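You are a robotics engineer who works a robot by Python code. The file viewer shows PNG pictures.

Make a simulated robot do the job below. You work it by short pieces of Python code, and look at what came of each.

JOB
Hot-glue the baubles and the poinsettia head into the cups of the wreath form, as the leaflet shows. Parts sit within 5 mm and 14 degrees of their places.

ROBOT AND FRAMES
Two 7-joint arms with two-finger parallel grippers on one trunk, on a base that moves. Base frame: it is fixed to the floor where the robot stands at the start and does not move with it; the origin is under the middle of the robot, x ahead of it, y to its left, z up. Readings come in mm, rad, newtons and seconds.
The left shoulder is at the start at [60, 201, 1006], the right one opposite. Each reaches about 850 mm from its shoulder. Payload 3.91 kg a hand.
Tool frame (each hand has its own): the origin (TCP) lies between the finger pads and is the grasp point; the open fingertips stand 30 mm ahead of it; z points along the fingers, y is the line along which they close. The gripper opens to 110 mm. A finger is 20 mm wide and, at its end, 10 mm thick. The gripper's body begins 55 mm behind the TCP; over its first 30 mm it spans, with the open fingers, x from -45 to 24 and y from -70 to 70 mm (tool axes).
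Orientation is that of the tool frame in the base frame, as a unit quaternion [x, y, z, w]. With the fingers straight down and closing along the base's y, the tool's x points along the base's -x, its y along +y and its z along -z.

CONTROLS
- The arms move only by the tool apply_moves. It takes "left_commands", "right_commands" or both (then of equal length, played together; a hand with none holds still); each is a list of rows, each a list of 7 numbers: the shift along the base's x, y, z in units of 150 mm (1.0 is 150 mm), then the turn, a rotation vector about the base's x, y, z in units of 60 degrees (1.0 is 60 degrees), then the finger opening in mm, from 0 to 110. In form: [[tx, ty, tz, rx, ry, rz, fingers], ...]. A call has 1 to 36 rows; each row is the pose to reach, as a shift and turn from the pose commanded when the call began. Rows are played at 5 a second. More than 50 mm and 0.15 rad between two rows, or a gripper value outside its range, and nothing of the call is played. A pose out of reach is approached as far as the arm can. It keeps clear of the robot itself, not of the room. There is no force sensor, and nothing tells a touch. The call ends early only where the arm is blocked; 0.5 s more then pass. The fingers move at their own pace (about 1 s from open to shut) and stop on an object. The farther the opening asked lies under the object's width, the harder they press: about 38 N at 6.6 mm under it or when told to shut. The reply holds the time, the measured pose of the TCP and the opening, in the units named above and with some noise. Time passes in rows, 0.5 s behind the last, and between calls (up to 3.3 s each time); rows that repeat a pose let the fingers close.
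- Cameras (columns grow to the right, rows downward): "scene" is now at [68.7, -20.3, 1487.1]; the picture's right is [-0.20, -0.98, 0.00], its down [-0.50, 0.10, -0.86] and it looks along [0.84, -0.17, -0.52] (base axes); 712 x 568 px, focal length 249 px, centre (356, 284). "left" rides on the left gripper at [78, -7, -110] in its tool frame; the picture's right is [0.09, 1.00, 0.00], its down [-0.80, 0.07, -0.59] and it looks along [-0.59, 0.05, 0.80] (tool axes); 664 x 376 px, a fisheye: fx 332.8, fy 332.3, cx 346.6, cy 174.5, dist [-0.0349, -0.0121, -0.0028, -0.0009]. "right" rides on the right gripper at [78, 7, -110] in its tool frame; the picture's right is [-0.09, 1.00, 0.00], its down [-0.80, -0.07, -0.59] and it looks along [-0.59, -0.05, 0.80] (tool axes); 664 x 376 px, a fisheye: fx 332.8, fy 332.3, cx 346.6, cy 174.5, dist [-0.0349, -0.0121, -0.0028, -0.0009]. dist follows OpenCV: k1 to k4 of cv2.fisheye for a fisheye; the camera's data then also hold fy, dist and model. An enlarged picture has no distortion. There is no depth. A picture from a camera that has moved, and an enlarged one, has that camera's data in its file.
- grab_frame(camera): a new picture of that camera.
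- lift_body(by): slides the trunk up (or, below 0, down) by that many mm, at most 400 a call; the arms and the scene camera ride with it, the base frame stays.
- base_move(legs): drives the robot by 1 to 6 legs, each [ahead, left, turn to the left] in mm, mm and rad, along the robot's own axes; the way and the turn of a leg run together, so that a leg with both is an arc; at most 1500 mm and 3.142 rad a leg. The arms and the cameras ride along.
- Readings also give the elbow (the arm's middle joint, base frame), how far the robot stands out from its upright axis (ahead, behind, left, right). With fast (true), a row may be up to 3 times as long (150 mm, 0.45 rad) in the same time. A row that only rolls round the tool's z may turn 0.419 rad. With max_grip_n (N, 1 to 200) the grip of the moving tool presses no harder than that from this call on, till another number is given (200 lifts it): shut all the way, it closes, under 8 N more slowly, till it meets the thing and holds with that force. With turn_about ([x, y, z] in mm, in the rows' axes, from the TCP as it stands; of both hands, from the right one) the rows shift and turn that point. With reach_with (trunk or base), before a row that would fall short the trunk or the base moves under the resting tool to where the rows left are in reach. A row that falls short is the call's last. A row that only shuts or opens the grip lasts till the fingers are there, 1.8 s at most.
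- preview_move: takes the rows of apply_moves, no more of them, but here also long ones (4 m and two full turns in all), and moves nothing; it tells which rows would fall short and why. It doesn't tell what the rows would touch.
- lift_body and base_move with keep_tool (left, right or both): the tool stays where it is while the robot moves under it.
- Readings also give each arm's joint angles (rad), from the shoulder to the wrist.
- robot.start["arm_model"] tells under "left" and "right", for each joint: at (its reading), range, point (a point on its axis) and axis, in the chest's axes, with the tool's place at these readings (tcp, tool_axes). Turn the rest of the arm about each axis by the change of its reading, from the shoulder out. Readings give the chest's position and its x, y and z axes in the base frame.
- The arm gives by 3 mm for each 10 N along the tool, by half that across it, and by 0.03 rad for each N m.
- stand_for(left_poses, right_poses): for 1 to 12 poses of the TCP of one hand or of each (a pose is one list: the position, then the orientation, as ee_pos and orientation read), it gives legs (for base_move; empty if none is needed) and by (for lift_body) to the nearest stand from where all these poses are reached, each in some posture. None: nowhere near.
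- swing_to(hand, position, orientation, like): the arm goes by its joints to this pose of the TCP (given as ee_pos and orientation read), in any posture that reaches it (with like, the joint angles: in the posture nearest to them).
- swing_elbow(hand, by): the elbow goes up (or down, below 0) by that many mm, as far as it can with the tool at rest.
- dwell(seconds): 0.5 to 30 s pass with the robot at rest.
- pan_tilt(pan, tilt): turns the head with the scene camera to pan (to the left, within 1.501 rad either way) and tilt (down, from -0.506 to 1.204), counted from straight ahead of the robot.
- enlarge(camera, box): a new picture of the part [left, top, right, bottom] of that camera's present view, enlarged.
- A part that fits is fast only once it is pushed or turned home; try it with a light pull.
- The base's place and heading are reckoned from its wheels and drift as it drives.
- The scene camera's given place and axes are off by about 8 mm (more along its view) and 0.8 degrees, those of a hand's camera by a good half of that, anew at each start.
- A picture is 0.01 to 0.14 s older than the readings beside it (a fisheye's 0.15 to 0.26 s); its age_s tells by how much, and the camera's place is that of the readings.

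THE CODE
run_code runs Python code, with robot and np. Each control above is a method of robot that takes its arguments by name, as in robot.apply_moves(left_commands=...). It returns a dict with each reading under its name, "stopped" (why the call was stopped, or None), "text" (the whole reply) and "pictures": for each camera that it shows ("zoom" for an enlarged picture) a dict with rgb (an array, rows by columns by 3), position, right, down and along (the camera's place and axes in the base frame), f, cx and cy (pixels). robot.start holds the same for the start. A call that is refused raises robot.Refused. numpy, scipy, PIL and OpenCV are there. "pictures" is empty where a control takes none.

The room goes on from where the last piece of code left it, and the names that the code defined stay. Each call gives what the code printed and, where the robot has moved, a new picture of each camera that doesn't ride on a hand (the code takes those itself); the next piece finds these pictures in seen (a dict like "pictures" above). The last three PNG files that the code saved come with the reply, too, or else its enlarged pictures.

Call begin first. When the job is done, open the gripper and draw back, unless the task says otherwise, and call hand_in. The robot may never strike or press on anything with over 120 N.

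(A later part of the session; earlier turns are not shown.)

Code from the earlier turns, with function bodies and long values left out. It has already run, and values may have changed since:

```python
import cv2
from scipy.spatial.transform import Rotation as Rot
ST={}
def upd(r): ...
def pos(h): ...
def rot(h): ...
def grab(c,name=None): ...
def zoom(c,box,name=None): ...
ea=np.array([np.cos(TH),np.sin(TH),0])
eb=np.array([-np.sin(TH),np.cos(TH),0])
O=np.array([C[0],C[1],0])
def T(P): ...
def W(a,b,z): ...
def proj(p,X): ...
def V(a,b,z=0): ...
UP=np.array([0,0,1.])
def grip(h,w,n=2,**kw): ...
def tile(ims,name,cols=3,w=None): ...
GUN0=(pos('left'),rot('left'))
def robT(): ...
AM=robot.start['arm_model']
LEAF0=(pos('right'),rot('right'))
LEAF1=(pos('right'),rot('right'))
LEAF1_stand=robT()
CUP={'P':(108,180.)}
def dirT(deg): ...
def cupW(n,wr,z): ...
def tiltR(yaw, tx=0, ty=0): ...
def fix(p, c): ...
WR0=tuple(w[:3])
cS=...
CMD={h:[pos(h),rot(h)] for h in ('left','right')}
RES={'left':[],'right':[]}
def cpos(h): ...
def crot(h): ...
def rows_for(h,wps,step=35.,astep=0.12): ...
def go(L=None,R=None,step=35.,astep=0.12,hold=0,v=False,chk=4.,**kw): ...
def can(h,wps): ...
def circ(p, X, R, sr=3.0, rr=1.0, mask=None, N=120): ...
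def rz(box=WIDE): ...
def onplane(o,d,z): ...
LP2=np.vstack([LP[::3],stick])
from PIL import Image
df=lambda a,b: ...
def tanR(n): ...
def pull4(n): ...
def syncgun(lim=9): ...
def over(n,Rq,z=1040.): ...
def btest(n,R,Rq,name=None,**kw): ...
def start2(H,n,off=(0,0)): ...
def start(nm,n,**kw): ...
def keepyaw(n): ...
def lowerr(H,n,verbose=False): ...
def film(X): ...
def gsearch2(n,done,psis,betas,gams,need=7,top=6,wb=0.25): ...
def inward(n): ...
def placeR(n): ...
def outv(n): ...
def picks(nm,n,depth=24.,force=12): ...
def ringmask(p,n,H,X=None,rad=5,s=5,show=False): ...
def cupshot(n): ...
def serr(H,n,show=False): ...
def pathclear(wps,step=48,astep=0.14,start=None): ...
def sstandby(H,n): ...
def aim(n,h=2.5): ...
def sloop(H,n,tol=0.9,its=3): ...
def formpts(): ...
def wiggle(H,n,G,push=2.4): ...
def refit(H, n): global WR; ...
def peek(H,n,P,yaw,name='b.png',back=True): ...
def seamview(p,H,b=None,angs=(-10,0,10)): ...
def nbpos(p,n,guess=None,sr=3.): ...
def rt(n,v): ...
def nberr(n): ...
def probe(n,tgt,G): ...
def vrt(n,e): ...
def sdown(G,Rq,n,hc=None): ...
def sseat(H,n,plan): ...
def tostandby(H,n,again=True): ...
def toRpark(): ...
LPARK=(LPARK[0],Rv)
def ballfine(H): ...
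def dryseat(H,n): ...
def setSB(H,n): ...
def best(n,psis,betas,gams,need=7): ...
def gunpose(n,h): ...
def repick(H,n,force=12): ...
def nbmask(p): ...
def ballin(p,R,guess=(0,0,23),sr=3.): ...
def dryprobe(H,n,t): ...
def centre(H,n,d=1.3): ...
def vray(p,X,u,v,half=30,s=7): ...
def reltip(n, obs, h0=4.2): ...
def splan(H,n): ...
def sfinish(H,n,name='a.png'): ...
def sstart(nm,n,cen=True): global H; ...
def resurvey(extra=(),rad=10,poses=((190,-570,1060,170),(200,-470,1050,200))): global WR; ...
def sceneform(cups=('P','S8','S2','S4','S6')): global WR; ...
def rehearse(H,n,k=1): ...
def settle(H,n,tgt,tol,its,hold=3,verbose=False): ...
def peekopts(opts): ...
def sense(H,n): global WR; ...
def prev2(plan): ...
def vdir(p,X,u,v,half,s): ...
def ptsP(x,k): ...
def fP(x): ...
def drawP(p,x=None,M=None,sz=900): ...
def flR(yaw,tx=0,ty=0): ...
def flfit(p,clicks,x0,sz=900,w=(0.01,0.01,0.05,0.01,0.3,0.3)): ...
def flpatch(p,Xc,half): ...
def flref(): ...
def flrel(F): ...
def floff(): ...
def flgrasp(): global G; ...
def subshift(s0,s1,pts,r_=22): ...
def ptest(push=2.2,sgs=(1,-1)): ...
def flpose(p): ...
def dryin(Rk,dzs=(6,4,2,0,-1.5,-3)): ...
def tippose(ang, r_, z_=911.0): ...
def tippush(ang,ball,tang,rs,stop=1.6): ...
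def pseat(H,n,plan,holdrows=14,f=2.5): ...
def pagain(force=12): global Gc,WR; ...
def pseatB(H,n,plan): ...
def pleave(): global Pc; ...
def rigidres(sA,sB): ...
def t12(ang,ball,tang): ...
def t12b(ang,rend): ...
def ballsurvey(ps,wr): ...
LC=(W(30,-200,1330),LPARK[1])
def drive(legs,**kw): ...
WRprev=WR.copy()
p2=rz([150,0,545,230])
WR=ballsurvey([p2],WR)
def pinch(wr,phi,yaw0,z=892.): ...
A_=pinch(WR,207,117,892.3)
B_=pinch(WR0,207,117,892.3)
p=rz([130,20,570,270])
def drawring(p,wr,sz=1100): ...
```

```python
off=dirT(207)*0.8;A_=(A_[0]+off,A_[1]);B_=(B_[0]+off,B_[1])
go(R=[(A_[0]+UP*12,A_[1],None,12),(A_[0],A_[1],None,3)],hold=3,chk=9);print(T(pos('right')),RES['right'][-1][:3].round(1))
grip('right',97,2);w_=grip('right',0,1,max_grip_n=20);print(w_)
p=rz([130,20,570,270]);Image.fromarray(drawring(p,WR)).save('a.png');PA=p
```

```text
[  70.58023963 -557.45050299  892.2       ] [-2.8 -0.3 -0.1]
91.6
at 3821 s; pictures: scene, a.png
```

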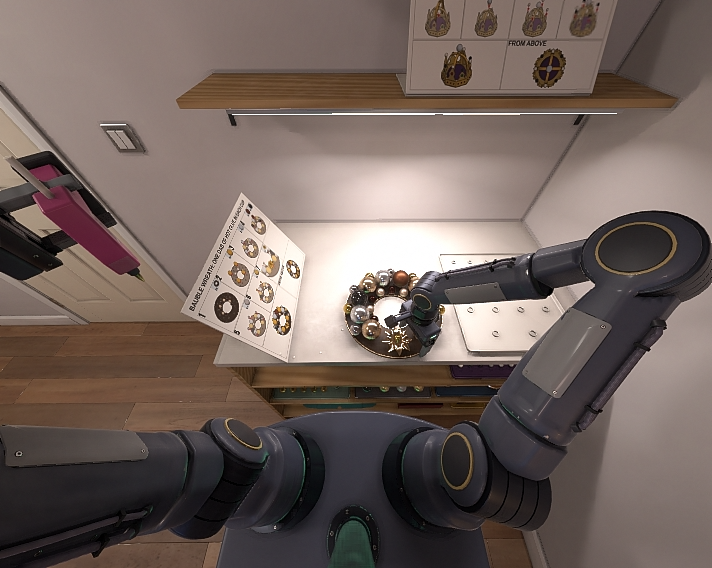

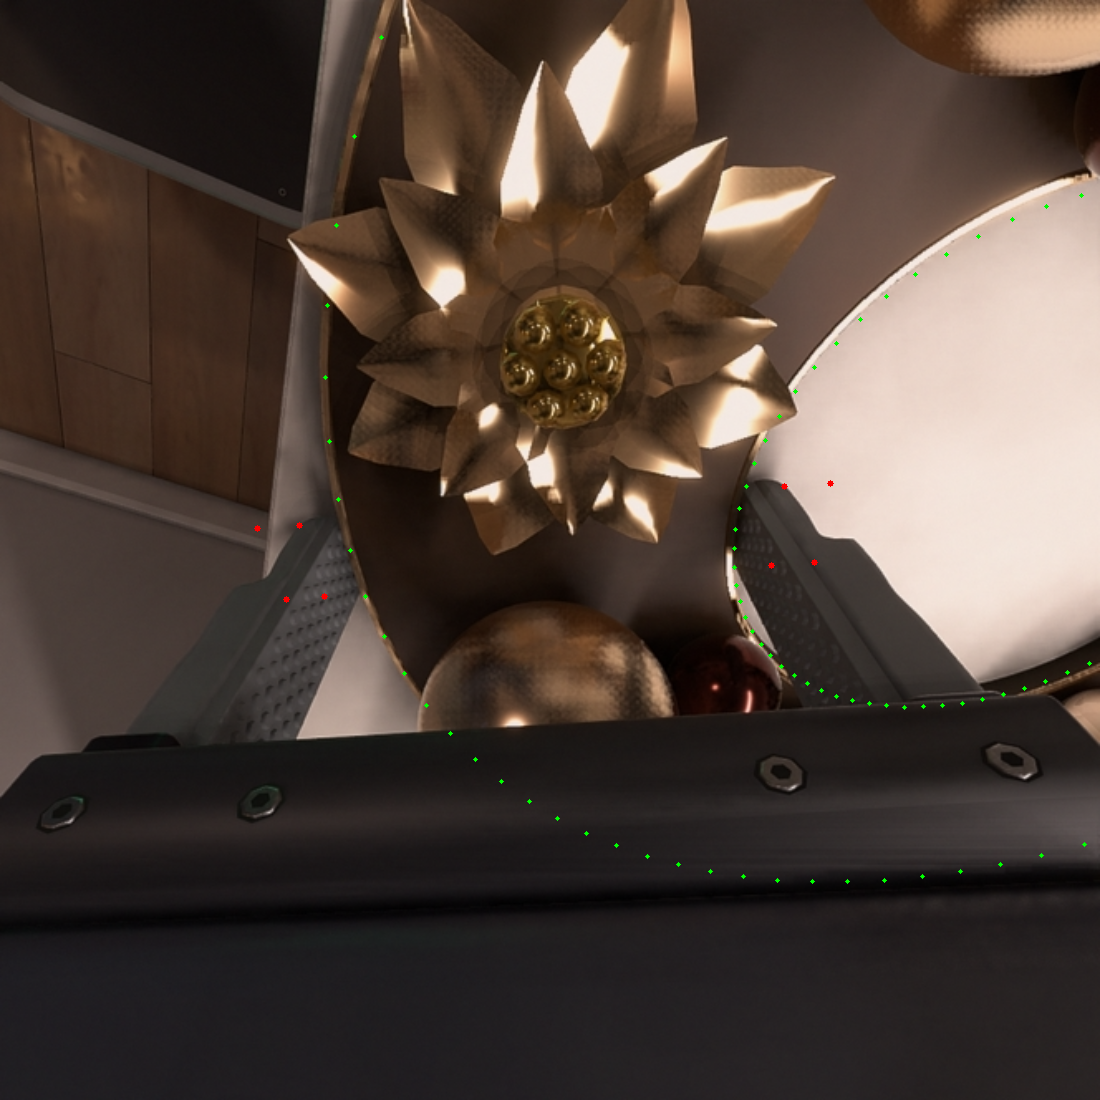

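```python
from scipy.spatial.transform import Slerp
sl=Slerp([0,1],Rot.concatenate([A_[1],B_[1]]));Bp=B_[0]+ea*4+UP*0.5;Ap=A_[0]+UP*0.5
for t0_,t1_ in ((0,0.12),(0.12,0.55),(0.55,1.0)):
    go(R=[(Ap+(Bp-Ap)*t1_,sl(t1_),None,3 if t0_==0 else 6)],hold=1,chk=8)
    print(t1_,T(pos('right')).round(1),RES['right'][-1][:3].round(1),ST['right_grip_width'],T(np.array(ST['right_elbow'])).round())
    assert 89<ST['right_grip_width']<94
p=rz([130,20,570,270]);wr_=np.array(WR0)+[4,0,0]
tile([drawring(p,wr_,900),cv2.resize(df(PA,p),(900,900))],'a.png',2)
```

```text
0.12 [ 102.3 -544.5  892.7] [-1.3  1.  -0.1] 91.5 [ -38. -721. 1314.]
0.55 [ 207.6 -496.7  893.9] [-3.   1.6  1.1] 91.6 [  22. -680. 1266.]
1.0 [ 319.1 -448.4  892.5] [-2.8  1.6 -0.3] 91.5 [  72. -613. 1193.]
at 3833 s; pictures: scene, a.png
```

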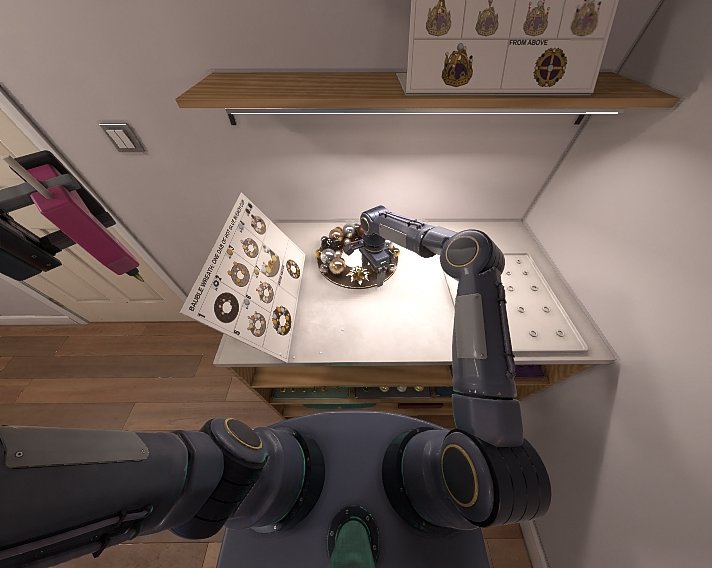

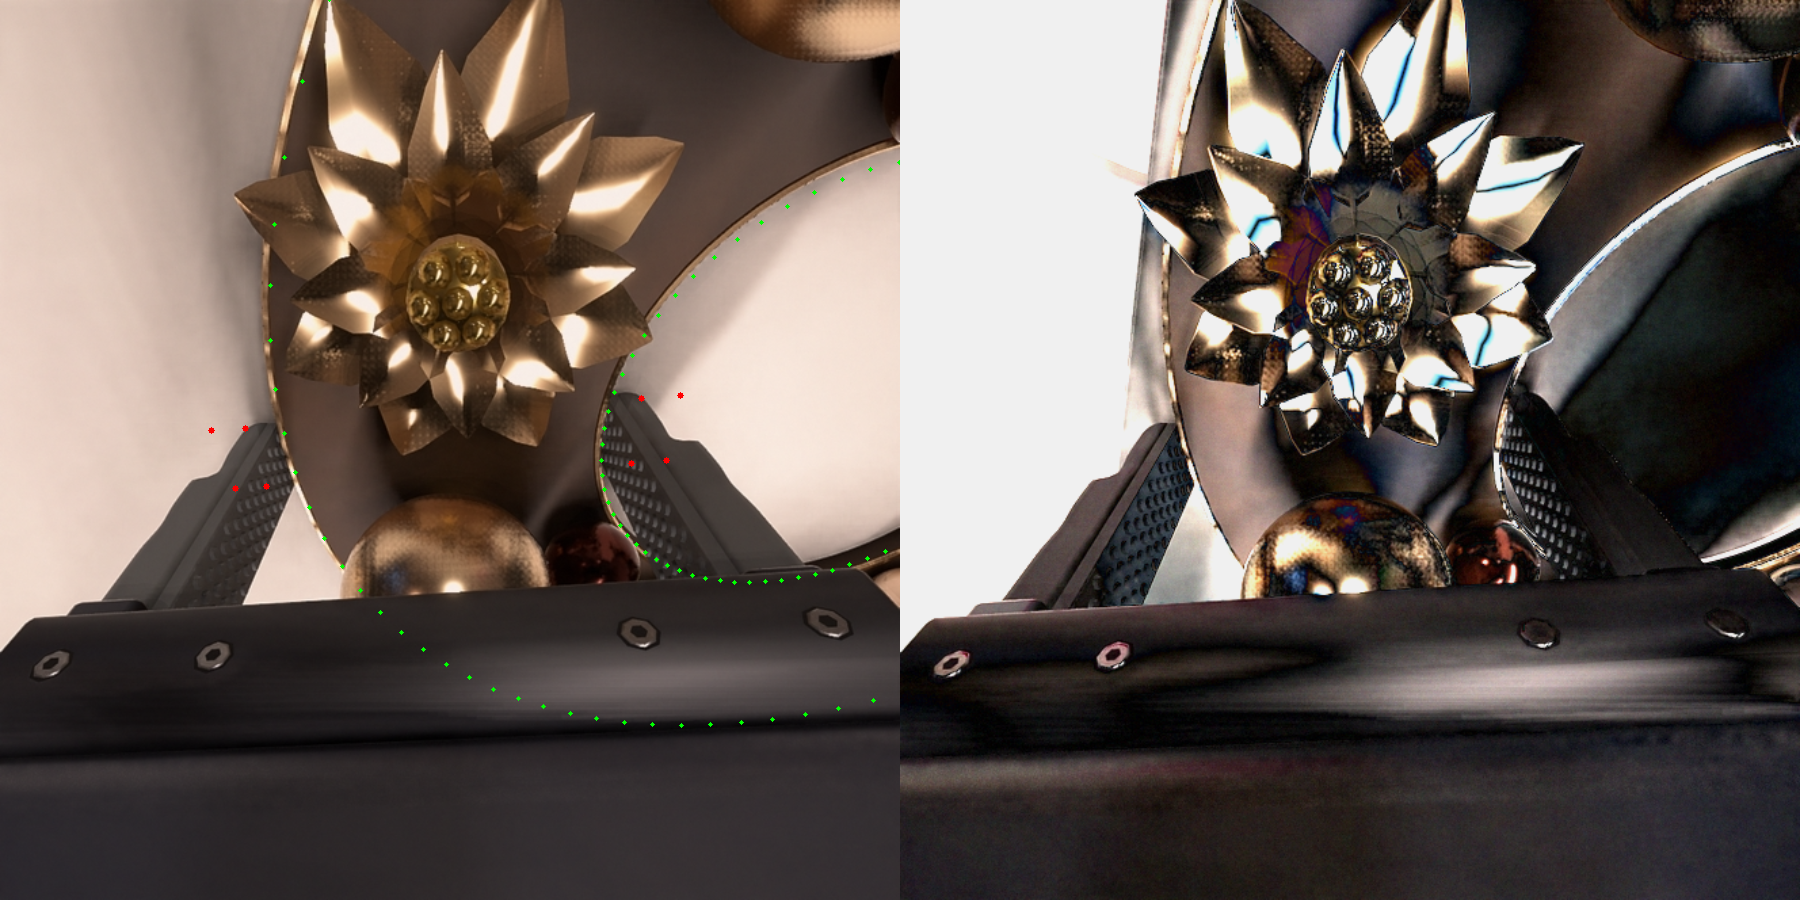

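```python
grip('right',108,2,max_grip_n=20);c_=cpos('right')
go(R=[(c_+UP*15,None,None,5),(c_+UP*90,None,None,20)],hold=1,chk=9)
Pk=W(290,-460,1030);print(can('right',[(Pk,tiltR(180,0,-5))]))
go(R=[(Pk,tiltR(180,0,-5)),(W(250,-620,1040),tiltR(180))],hold=2,chk=9)
s=zoom('scene',[300,205,420,300]);Image.fromarray(s['rgb']).save('a.png')
WR=wr_.copy();print(LEAF0,LEAF1,LEAF1_stand,GUN0)
print(T(LEAF0[0]),[T(O+LEAF0[1].apply(v)).round(2) for v in np.eye(3)]);print(T(LEAF1[0]),[T(O+LEAF1[1].apply(v)).round(2) for v in np.eye(3)])
```

```text
True
(array([ 797.2, -182.5, 1106.2]), Rotation.from_matrix(array([[-0.40646603,  0.67201414, -0.61901725],
                            [ 0.83485725,  0.54843916,  0.04720023],
                            [ 0.37121252, -0.49760575, -0.78395777]]))) (array([ 575.2,  142.7, 1106. ]), Rotation.from_matrix(array([[-0.83571846, -0.54737253, -0.04424895],
                            [-0.40651008,  0.67079711, -0.62030701],
                            [ 0.36922108, -0.50041438, -0.78310998]]))) (array([-320.7,   94.5]), np.float64(0.007)) (array([806. , 262.7, 945.4]), Rotation.from_matrix(array([[-0.11555721, -0.62320377,  0.77347501],
                            [-0.13515099, -0.76158525, -0.63381553],
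                            [ 0.98406338, -0.17777787,  0.00378006]])))
[ 174.59763685 -459.51827604 1106.2       ] [array([0.21, 0.91, 0.37]), array([ 0.87,  0.01, -0.5 ]), array([-0.45,  0.42, -0.78])]
[ 205.35616809  -66.97152372 1106.        ] [array([-0.91,  0.21,  0.37]), array([-0.01,  0.87, -0.5 ]), array([-0.42, -0.46, -0.78])]
at 3840 s; pictures: scene, a.png
```

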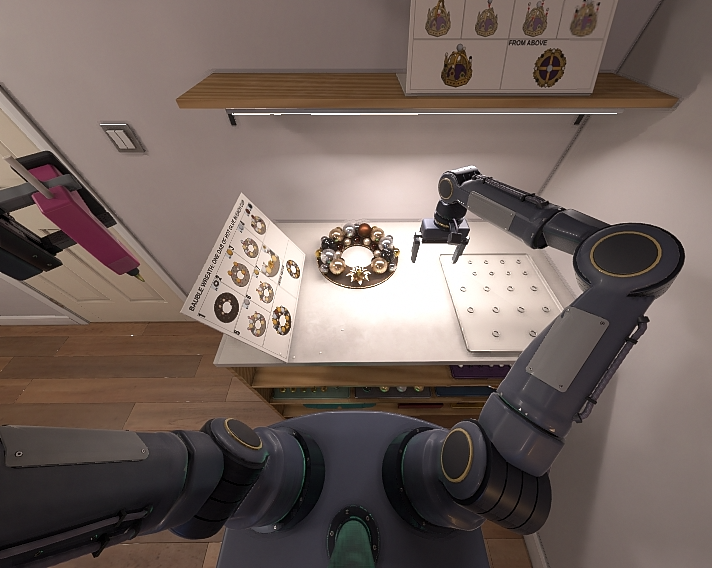

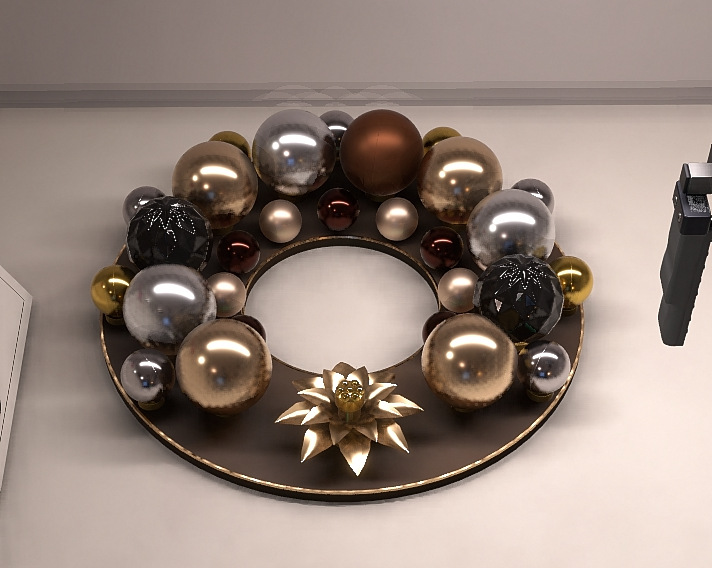

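```python
RC=(W(60,-620,1200),tiltR(180,0,-15));print(can('right',[RC]))
go(R=[RC+(40,)],chk=9)
def lift(by,**kw):
    r=upd(robot.lift_body(by=float(by),**kw));print(r.get('stopped'),ST['chest position'])
    for h in ('left','right'): CMD[h]=[pos(h),rot(h)]
lift(1139-ST['chest position'][2])
(a_,b_),h_=robT();print(T(pos('right')).round(),T(pos('left')).round())
drive([[-320.7-a_,94.5-b_,0]]);print(T(pos('right')).round(),T(pos('left')).round(),ST['left_grip_width'])
```

```text
True
None [381.3, -427.9, 1139.5]
[  58. -620. 1262.] [  30.   -7. 1394.]
None (array([-319.1,   82.3]), np.float64(0.009))
[  42. -144. 1262.] [  13.  468. 1394.] 56.8
at 3847 s; pictures: scene
```

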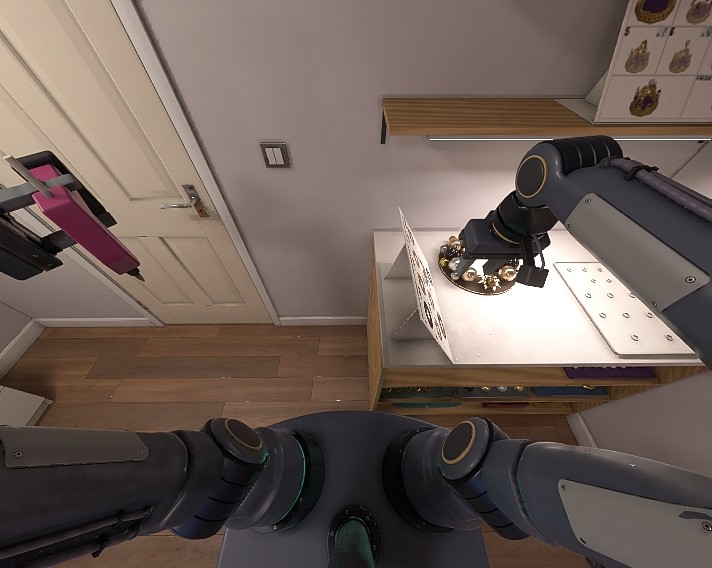

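```python
z=zoom('scene',[345,195,505,380]);zs=fix(z,cS);print(z['rgb'].shape)
k=1.6;im=cv2.resize(z['rgb'],None,fx=k,fy=k)
mk={'top far':W(415,-60,1122),'top near':W(-5,-60,1122),'foot far':W(415,-207,860),'foot near':W(-5,-207,860),'table corner':W(0,0,860),'table back':W(600,0,860),'grasp':LEAF1[0]}
for k_,Y in mk.items():
    u,v=proj(zs,Y);cv2.drawMarker(im,(int(u*k),int(v*k)),(255,0,0),0,12,1)
Image.fromarray(im).save('a.png')
```

```text
(568, 712, 3)
at 3847 s; pictures: a.png
```

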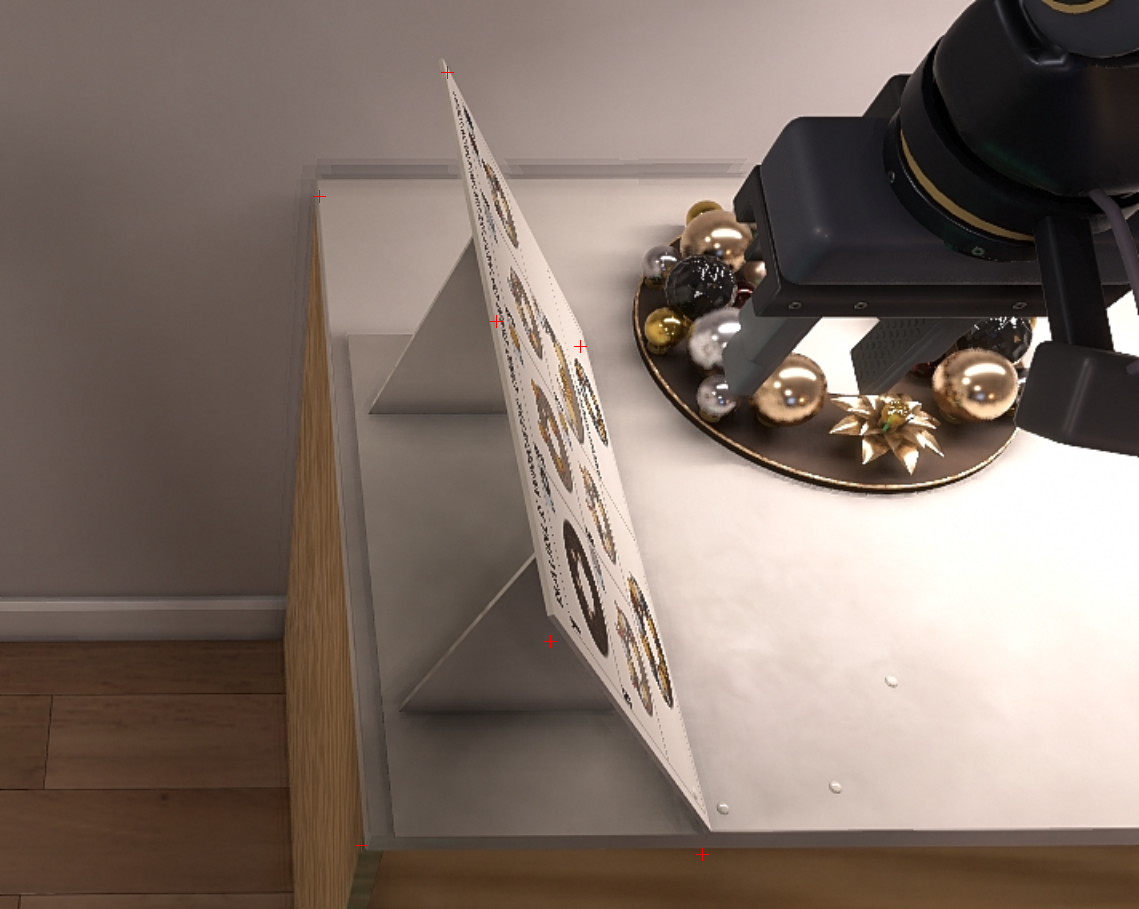

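```python
up_=V(0,0.497,0.868);L1p=LEAF1[0]+ea*6;L1R=LEAF1[1]
wps=[(L1p+up_*90-ea*70,L1R,40),(L1p+up_*55,L1R)];print(can('right',wps+[(L1p,L1R)]))
go(R=wps,step=25,hold=3,chk=9)
g=grab('right');p=rz([200,20,500,250])
im=cv2.resize(p['rgb'],(900,900));k=900/664
for t in range(-100,101,20):
    u,v=proj(p,L1p+up_*19+ea*t);cv2.circle(im,(int(u*k),int(v*k)),3,(0,255,0),-1)
Image.fromarray(np.hstack([im,cv2.resize(g['rgb'],(1060,600)).repeat(1,0)[:600].copy().tolist() and np.vstack([cv2.resize(g['rgb'],(1060,600)),np.zeros((300,1060,3),np.uint8)])])).save('a.png')
```

```text
no reach: right hand would fall short: row 2 (row 2: joint 6 at its end (1 is at the shoulder); short by 7.0 mm and 0.017 rad; another posture of the arm reaches the last
False
at 3850 s; pictures: scene, a.png
```

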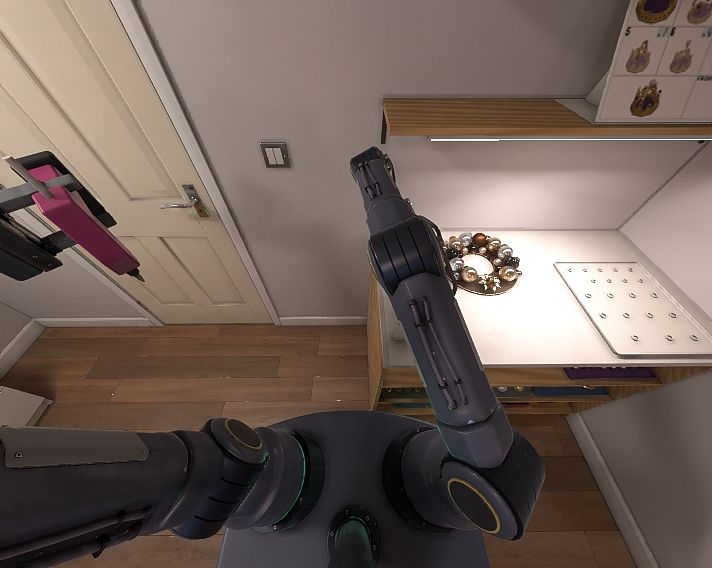

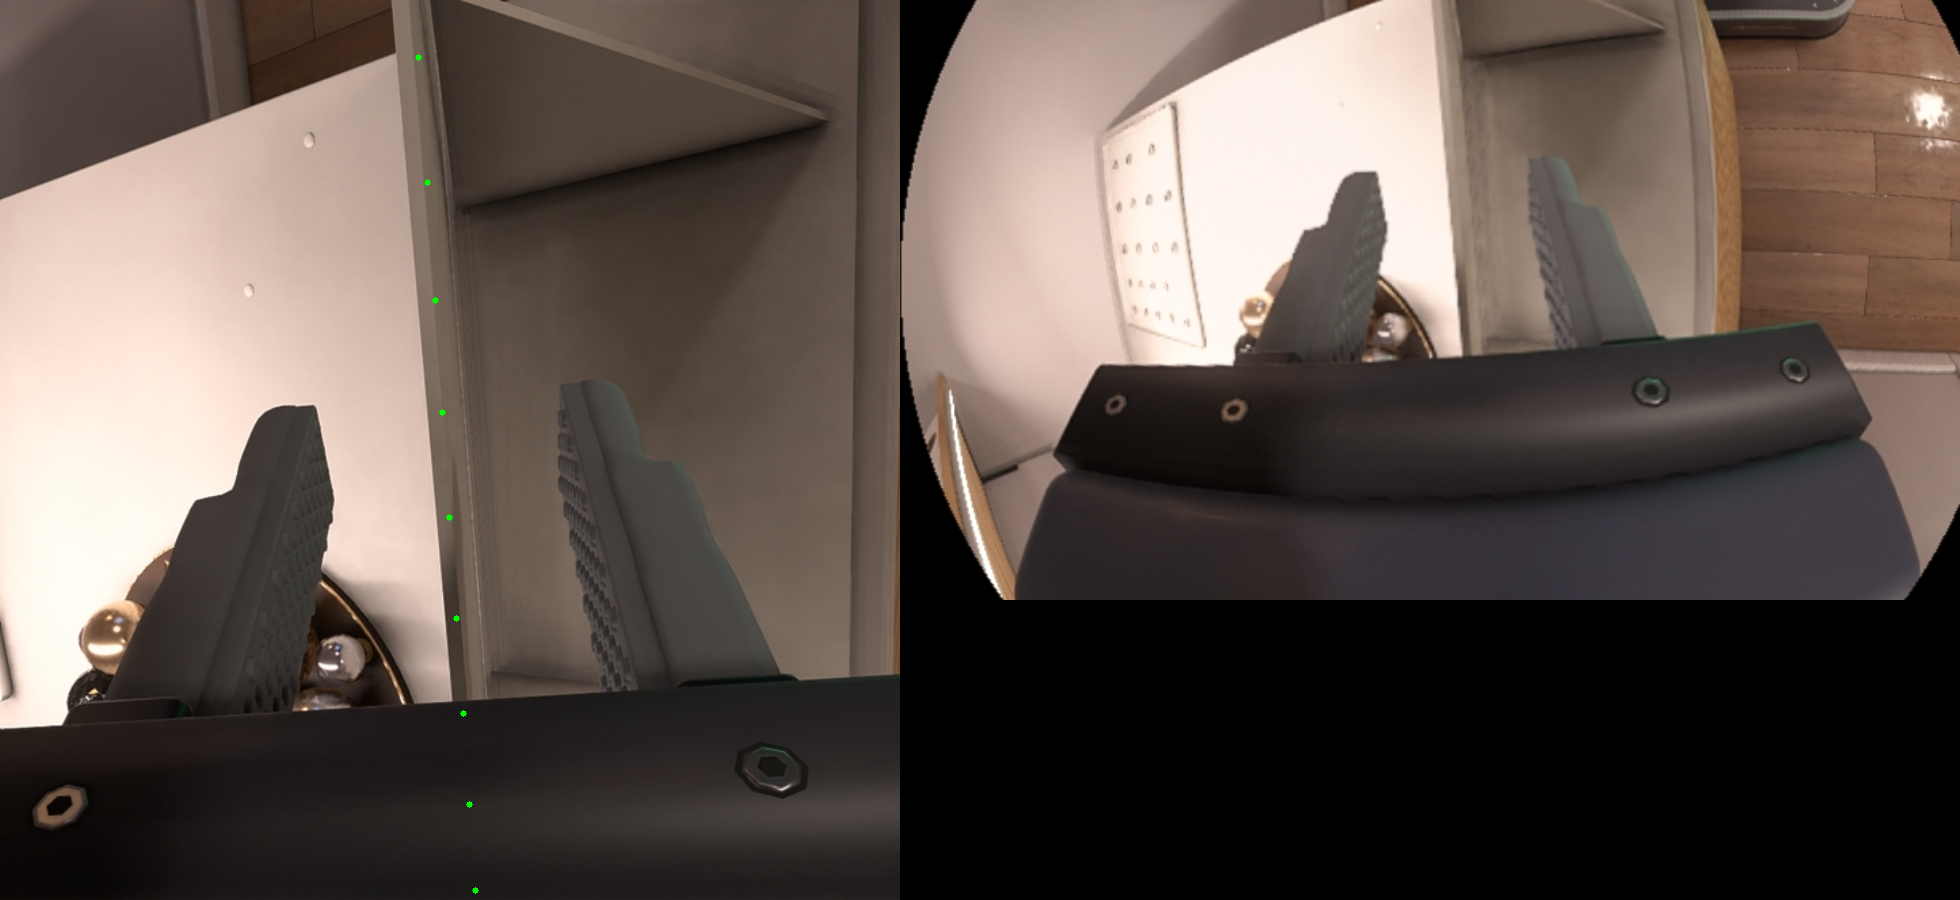

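```python
print(RES['right'][-1].round(3),np.round(ST['right_joint angles'],2),np.array(AM['right']['range']).round(2).tolist(),ST['chest position'],ST['trunk travel left (down, up)'])
def ptxt(h,wps):
    rows,_=rows_for(h,wps,1e3,1.);return robot.preview_move(**{h+'_commands':rows})['text'][:420]
print(ptxt('right',[(L1p,L1R)]))
Rz=lambda d:Rot.from_rotvec(UP*np.radians(d))
path=[(L1p,L1R),(L1p+UP*30-ea*10,L1R),(L1p+UP*85-ea*70+eb*40,L1R),(L1p+UP*85-ea*70+eb*40,Rz(-45)*L1R),(L1p+UP*85-ea*70+eb*40,LEAF0[1])]
print(ptxt('right',path))
```

```text
[-3.148 -1.363  2.46   0.004  0.002  0.003] [-0.66  1.13 -0.85  0.77 -0.04  2.01  0.16] [[-2.25, 2.25], [-1.47, 2.06], [-2.57, 2.57], [0.03, 2.65], [-2.86, 2.86], [-2.01, 2.01], [-3.0, 3.0]] [72.7, -68.0, 1139.9] [-584.0, 6.0]
every row is in reach
right hand would fall short: row 4, 5 (row 4: joint 6 at its end (1 is at the shoulder); short by 1.0 mm and 0.646 rad; another posture of the arm reaches the last pose; with reach_with the robot looks for a place from which the rows are in reach)
at 3850 s; pictures: scene
```

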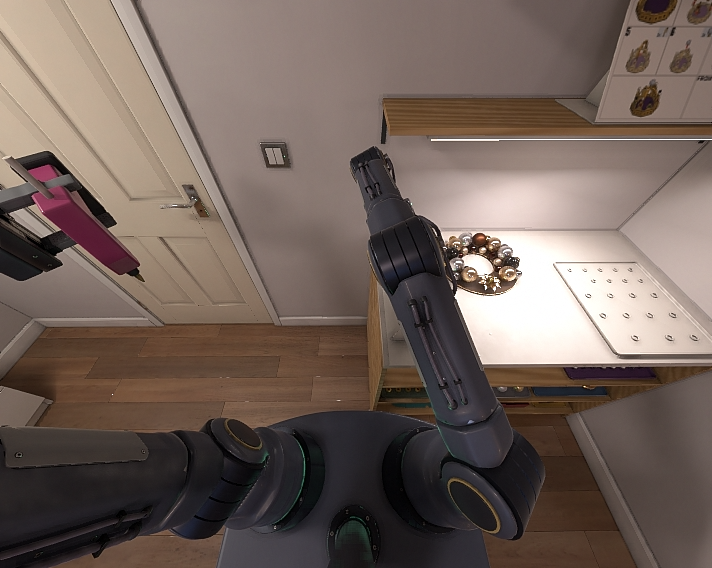

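```python
ez=[W(a,b,z) for a in np.linspace(0,422,22) for b,z in ((-208,860),(-180,910),(-150,962),(-100,1050),(-58,1124),(-160,860),(-110,860),(-60,860),(-15,860))]
EZ=L1R.inv().apply(np.array(ez)-L1p)
def wreathclear(P_,R_):
    Q=P_+R_.apply(EZ);sp=[(cupW(c,WR,901.5 if c[0]=='L' else 890.8),27.3 if c[0]=='L' else 15.6 if c[0]=='S' else 45) for c in CUP]
    c1=min(np.linalg.norm(Q-c,axis=1).min()-r_ for c,r_ in sp);rr=np.linalg.norm((Q-W(WR[0],WR[1],0))[:,:2],axis=1)-151
    return round(min(c1,np.hypot(np.maximum(rr,0),np.maximum(Q[:,2]-867,0)).min())),round(min(T(q)[0] for q in Q))
for a_,b_,dz in [(135,-67,50),(125,-40,50),(120,-20,50),(110,-30,50),(110,-30,65),(100,-20,50),(125,-40,35)]:
    Pv=W(a_,b_,1106+dz);path=[(L1p,L1R),(L1p+UP*30-ea*5,L1R),(Pv,L1R)]+[(Pv,Rz(-d)*L1R) for d in range(10,91,10)]
    t=ptxt('right',path);print(a_,b_,dz,min(wreathclear(*w_)[0] for w_ in path[2:]),min(wreathclear(*w_)[1] for w_ in path[2:]),t[:110])
```

```text
135 -67 50 34 -119 every row is in reach
125 -40 50 58 -129 every row is in reach
120 -20 50 74 -134 every row is in reach
110 -30 50 75 -144 every row is in reach
110 -30 65 79 -144 every row is in reach
100 -20 50 89 -154 every row is in reach
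125 -40 35 55 -129 every row is in reach
at 3850 s; pictures: scene
```

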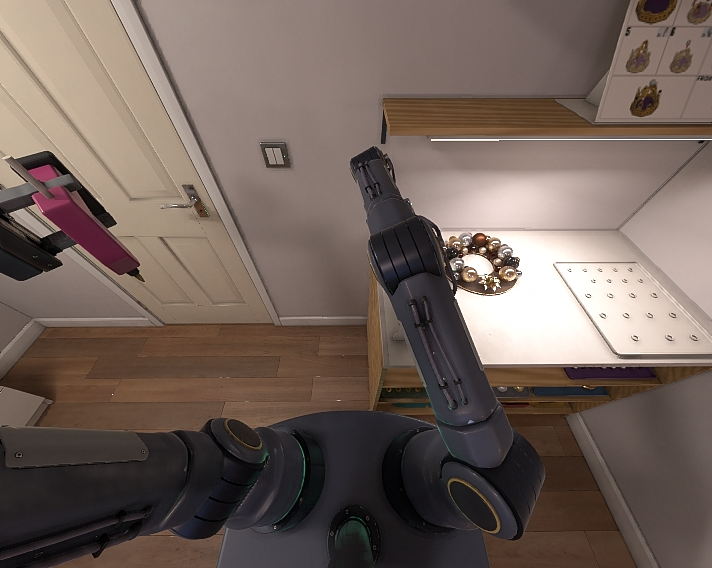

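```python
go(R=[(L1p+up_*25,L1R,None,15),(L1p,L1R,22,8)],hold=4,chk=9);print(RES['right'][-1].round(3))
p=rz([250,20,450,230]);im=cv2.resize(p['rgb'],(900,900));k=900/664
for t in range(-60,61,10):
    u,v=proj(p,pos('right')+up_*21+ea*t);cv2.circle(im,(int(u*k),int(v*k)),3,(0,255,0),-1)
Image.fromarray(im).save('a.png')
```

```text
[-5.376 -1.56   2.2    0.001 -0.003  0.003]
at 3852 s; pictures: scene, a.png
```

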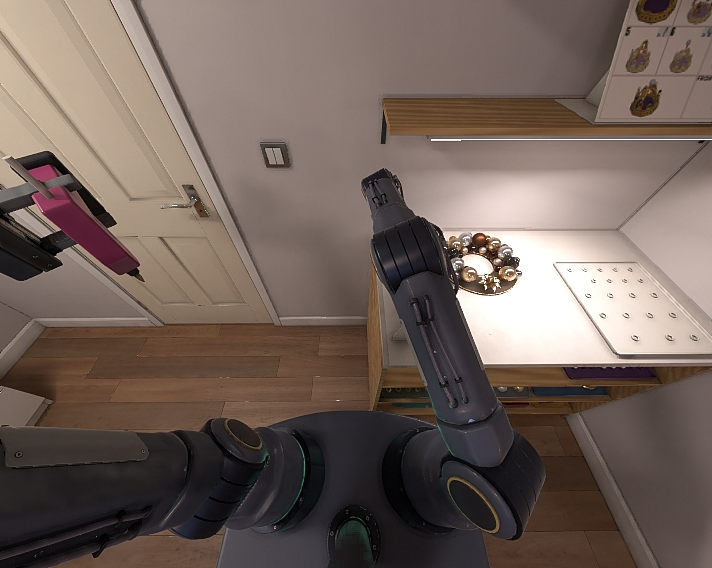

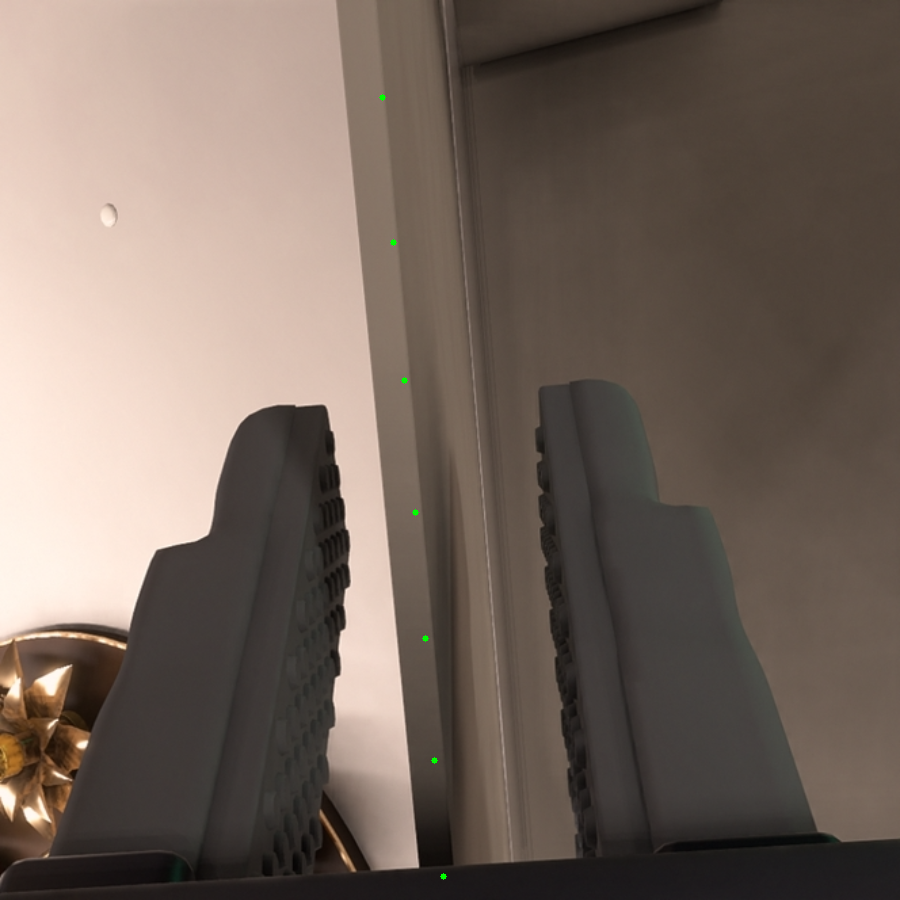

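```python
CMD['right']=[pos('right'),rot('right')];print(T(pos('right')))
go(R=[(pos('right')-up_*2.5+ea*3-V(0,0.87,-0.5)*0.6,None)],hold=3,chk=9);print(T(pos('right')))
grip('right',8,1);w_=grip('right',0,2,max_grip_n=200);print(w_)
LG=(cpos('right').copy(),crot('right'));LGm=(pos('right').copy(),rot('right'));pE0=rz([200,20,500,250])
go(R=[(LG[0]+UP*30-ea*5,None,None,5)],hold=3,chk=9);pE1=rz([200,20,500,250]);print(ST['right_grip_width'],RES['right'][-1].round(3))
s=zoom('scene',[345,225,505,380])
Image.fromarray(np.hstack([cv2.resize(pE0['rgb'],(568,568)),cv2.resize(pE1['rgb'],(568,568)),s['rgb']])).save('a.png')
```

```text
[ 206.1891599   -64.81835753 1108.2       ]
[ 209.16591758  -67.34004619 1107.3       ]
3.0
3.0 [ 1.553 -0.472 -0.63   0.006  0.001 -0.001]
at 3858 s; pictures: scene, a.png
```

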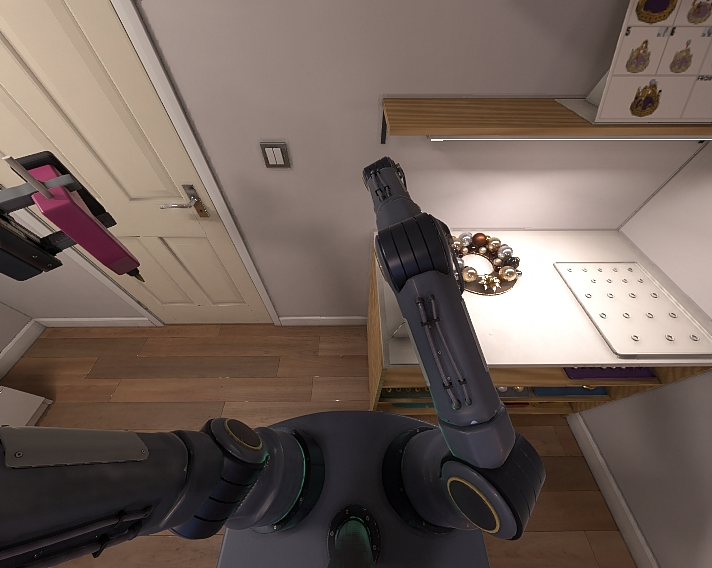

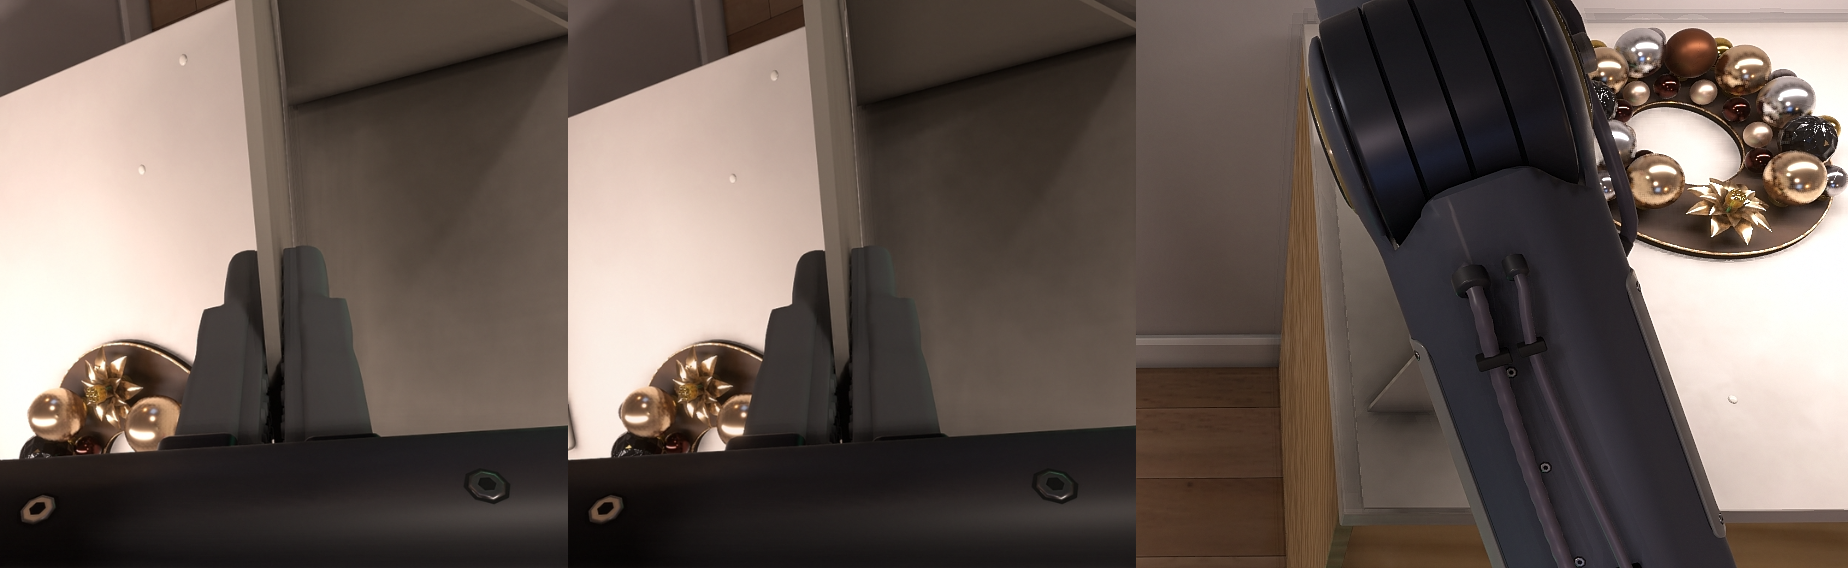

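```python
RL=LG[1];Pv=W(125,-45,1157)
Rend=Rz(-90)*RL;print(np.degrees((Rend*LEAF0[1].inv()).as_rotvec()).round(1))
assert can('right',[(Pv,RL)]+[(Pv,Rz(-d)*RL) for d in range(10,91,10)])
go(R=[(Pv,RL,None,7)],hold=1,chk=7)
go(R=[(Pv,Rz(-45)*RL)],astep=0.04,hold=1,chk=7);print(ST['right_grip_width'],RES['right'][-1].round(3))
go(R=[(Pv,Rend)],astep=0.04,hold=3,chk=7);print(ST['right_grip_width'],RES['right'][-1].round(3))
pE1=rz([200,20,500,250]);Image.fromarray(np.hstack([pE0['rgb'],pE1['rgb']])).save('a.png')
```

```text
[-0.4  0.   0.2]
3.0 [ 1.292 -0.072 -0.8    0.    -0.006 -0.   ]
3.0 [ 0.792  0.028  1.2   -0.    -0.006  0.   ]
at 3870 s; pictures: scene, a.png
```

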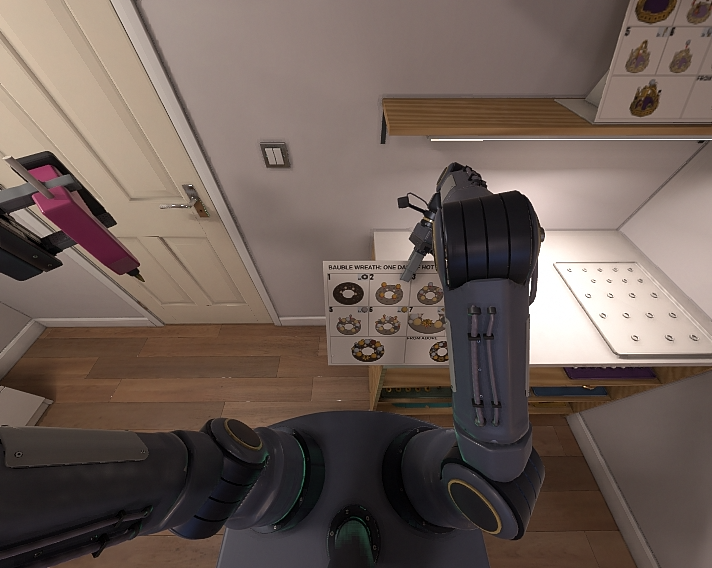

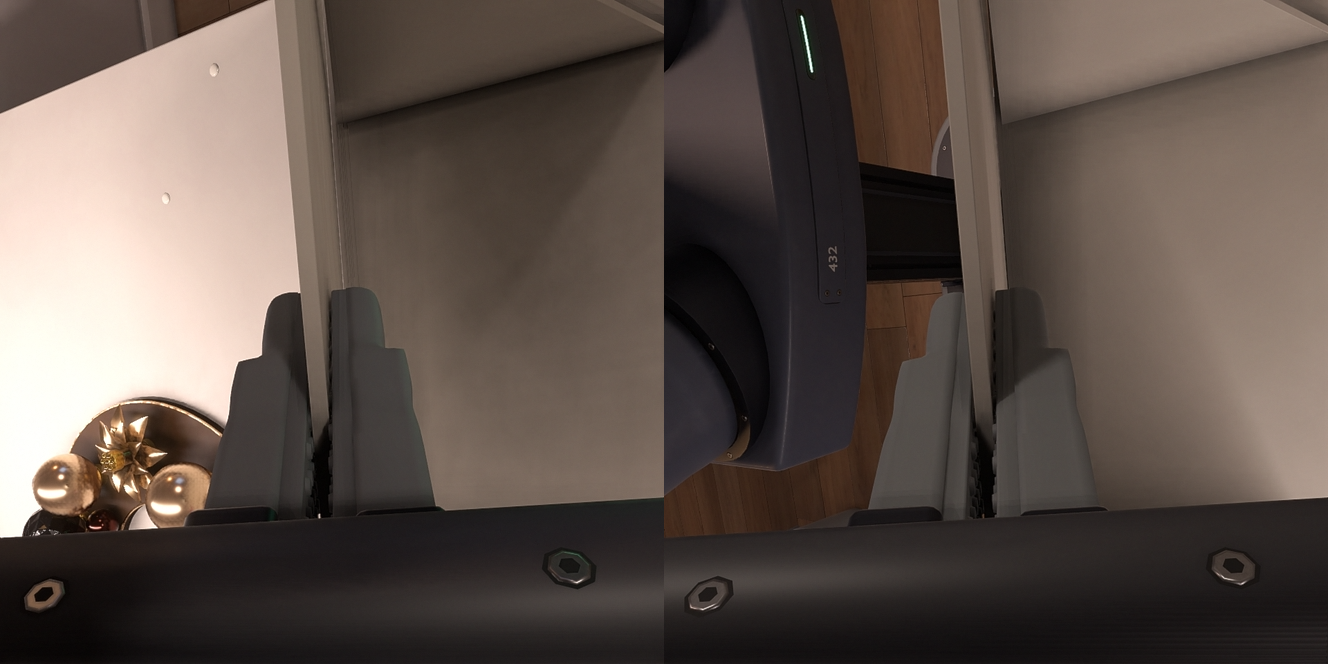

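```python
(a_,b_),h_=robT();Rk=crot('right')
drive([[-316-a_,-282-b_,-h_]]);print(T(pos('right')).round(1),ST['right_grip_width'],ST['left_grip_width'],np.degrees((rot('right')*LEAF0[1].inv()).as_rotvec()).round(1))
pE1=rz([200,20,500,250]);s=zoom('scene',[290,215,530,380]);Image.fromarray(np.hstack([cv2.resize(pE1['rgb'],(568,568)),s['rgb']])).save('a.png')
```

```text
None (array([-318.2, -284. ]), np.float64(-0.01))
[ 123.4 -418.2 1158.1] 3.0 56.8 [-0.3 -0.4 -0.8]
at 3872 s; pictures: scene, a.png
```

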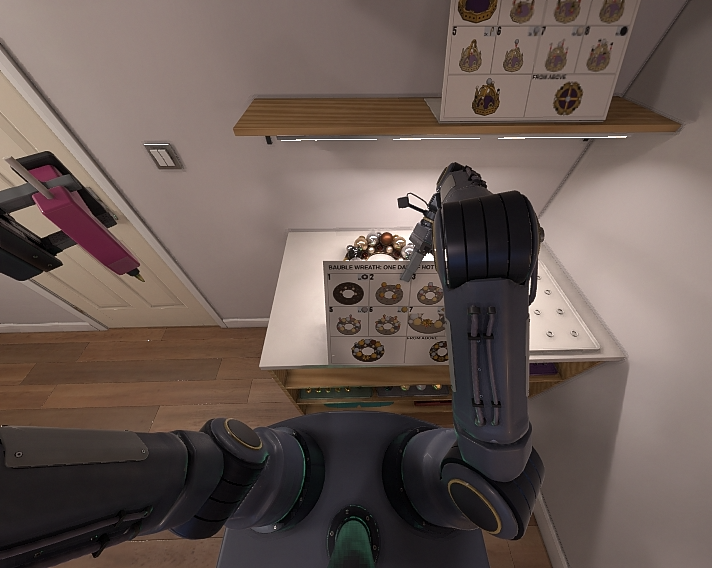

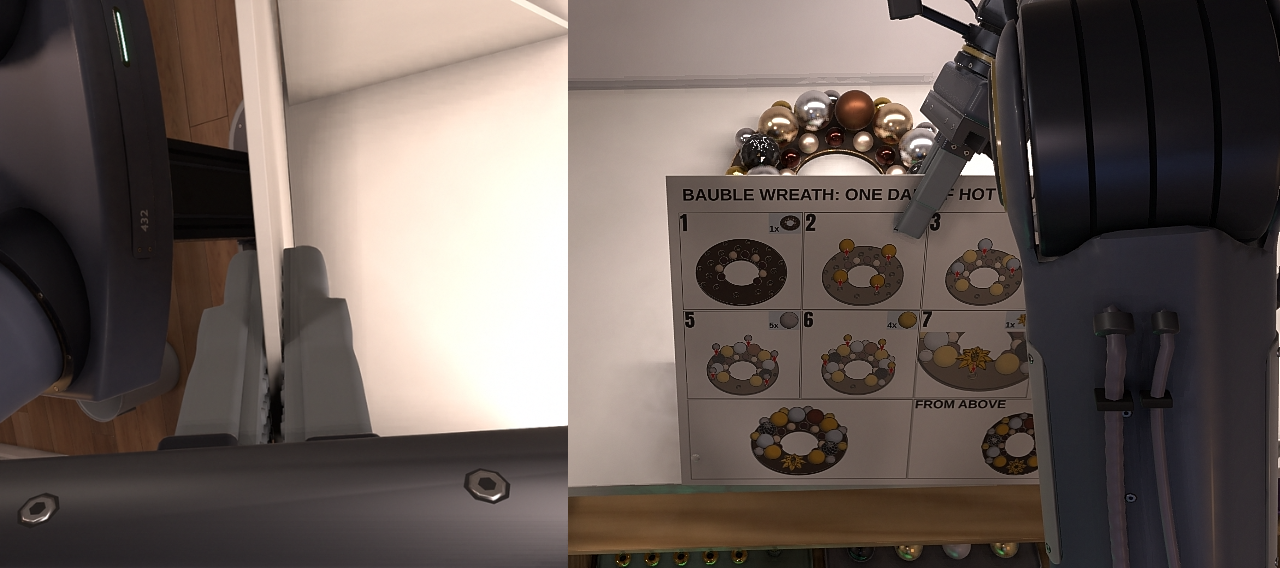

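```python
z1=fix(zoom('scene',[240,340,300,388]),cS);z2=fix(zoom('scene',[335,215,435,265]),cS)
def mark(z,pts,k=1.3):
    im=cv2.resize(z['rgb'],None,fx=k,fy=k)
    for Y in pts:
        u,v=proj(z,Y);cv2.drawMarker(im,(int(u*k),int(v*k)),(255,0,0),0,14,1)
    return im
for c_ in ('L4','L5','L6'):
    X=cupW(c_,WR,901.5);d,R2,s_,D=circ(z2,X,27.3,sr=14,rr=0.5);print(c_,T(O+onplane(z2['position'],d,901.5)-X).round(1),round(s_,2))
Image.fromarray(np.hstack([mark(z1,[W(0,0,860),W(0,-40,860),W(40,0,860)]),mark(z2,[cupW(c,WR,901.5) for c in ('L4','L5','L6','L7')])])).save('a.png')
```

```text
L4 [ 6.7 -0.   0. ] 0.69
L5 [ 8.3 -1.4  0. ] 0.74
L6 [ 6.5 -0.6  0. ] 0.77
at 3872 s; pictures: a.png
```

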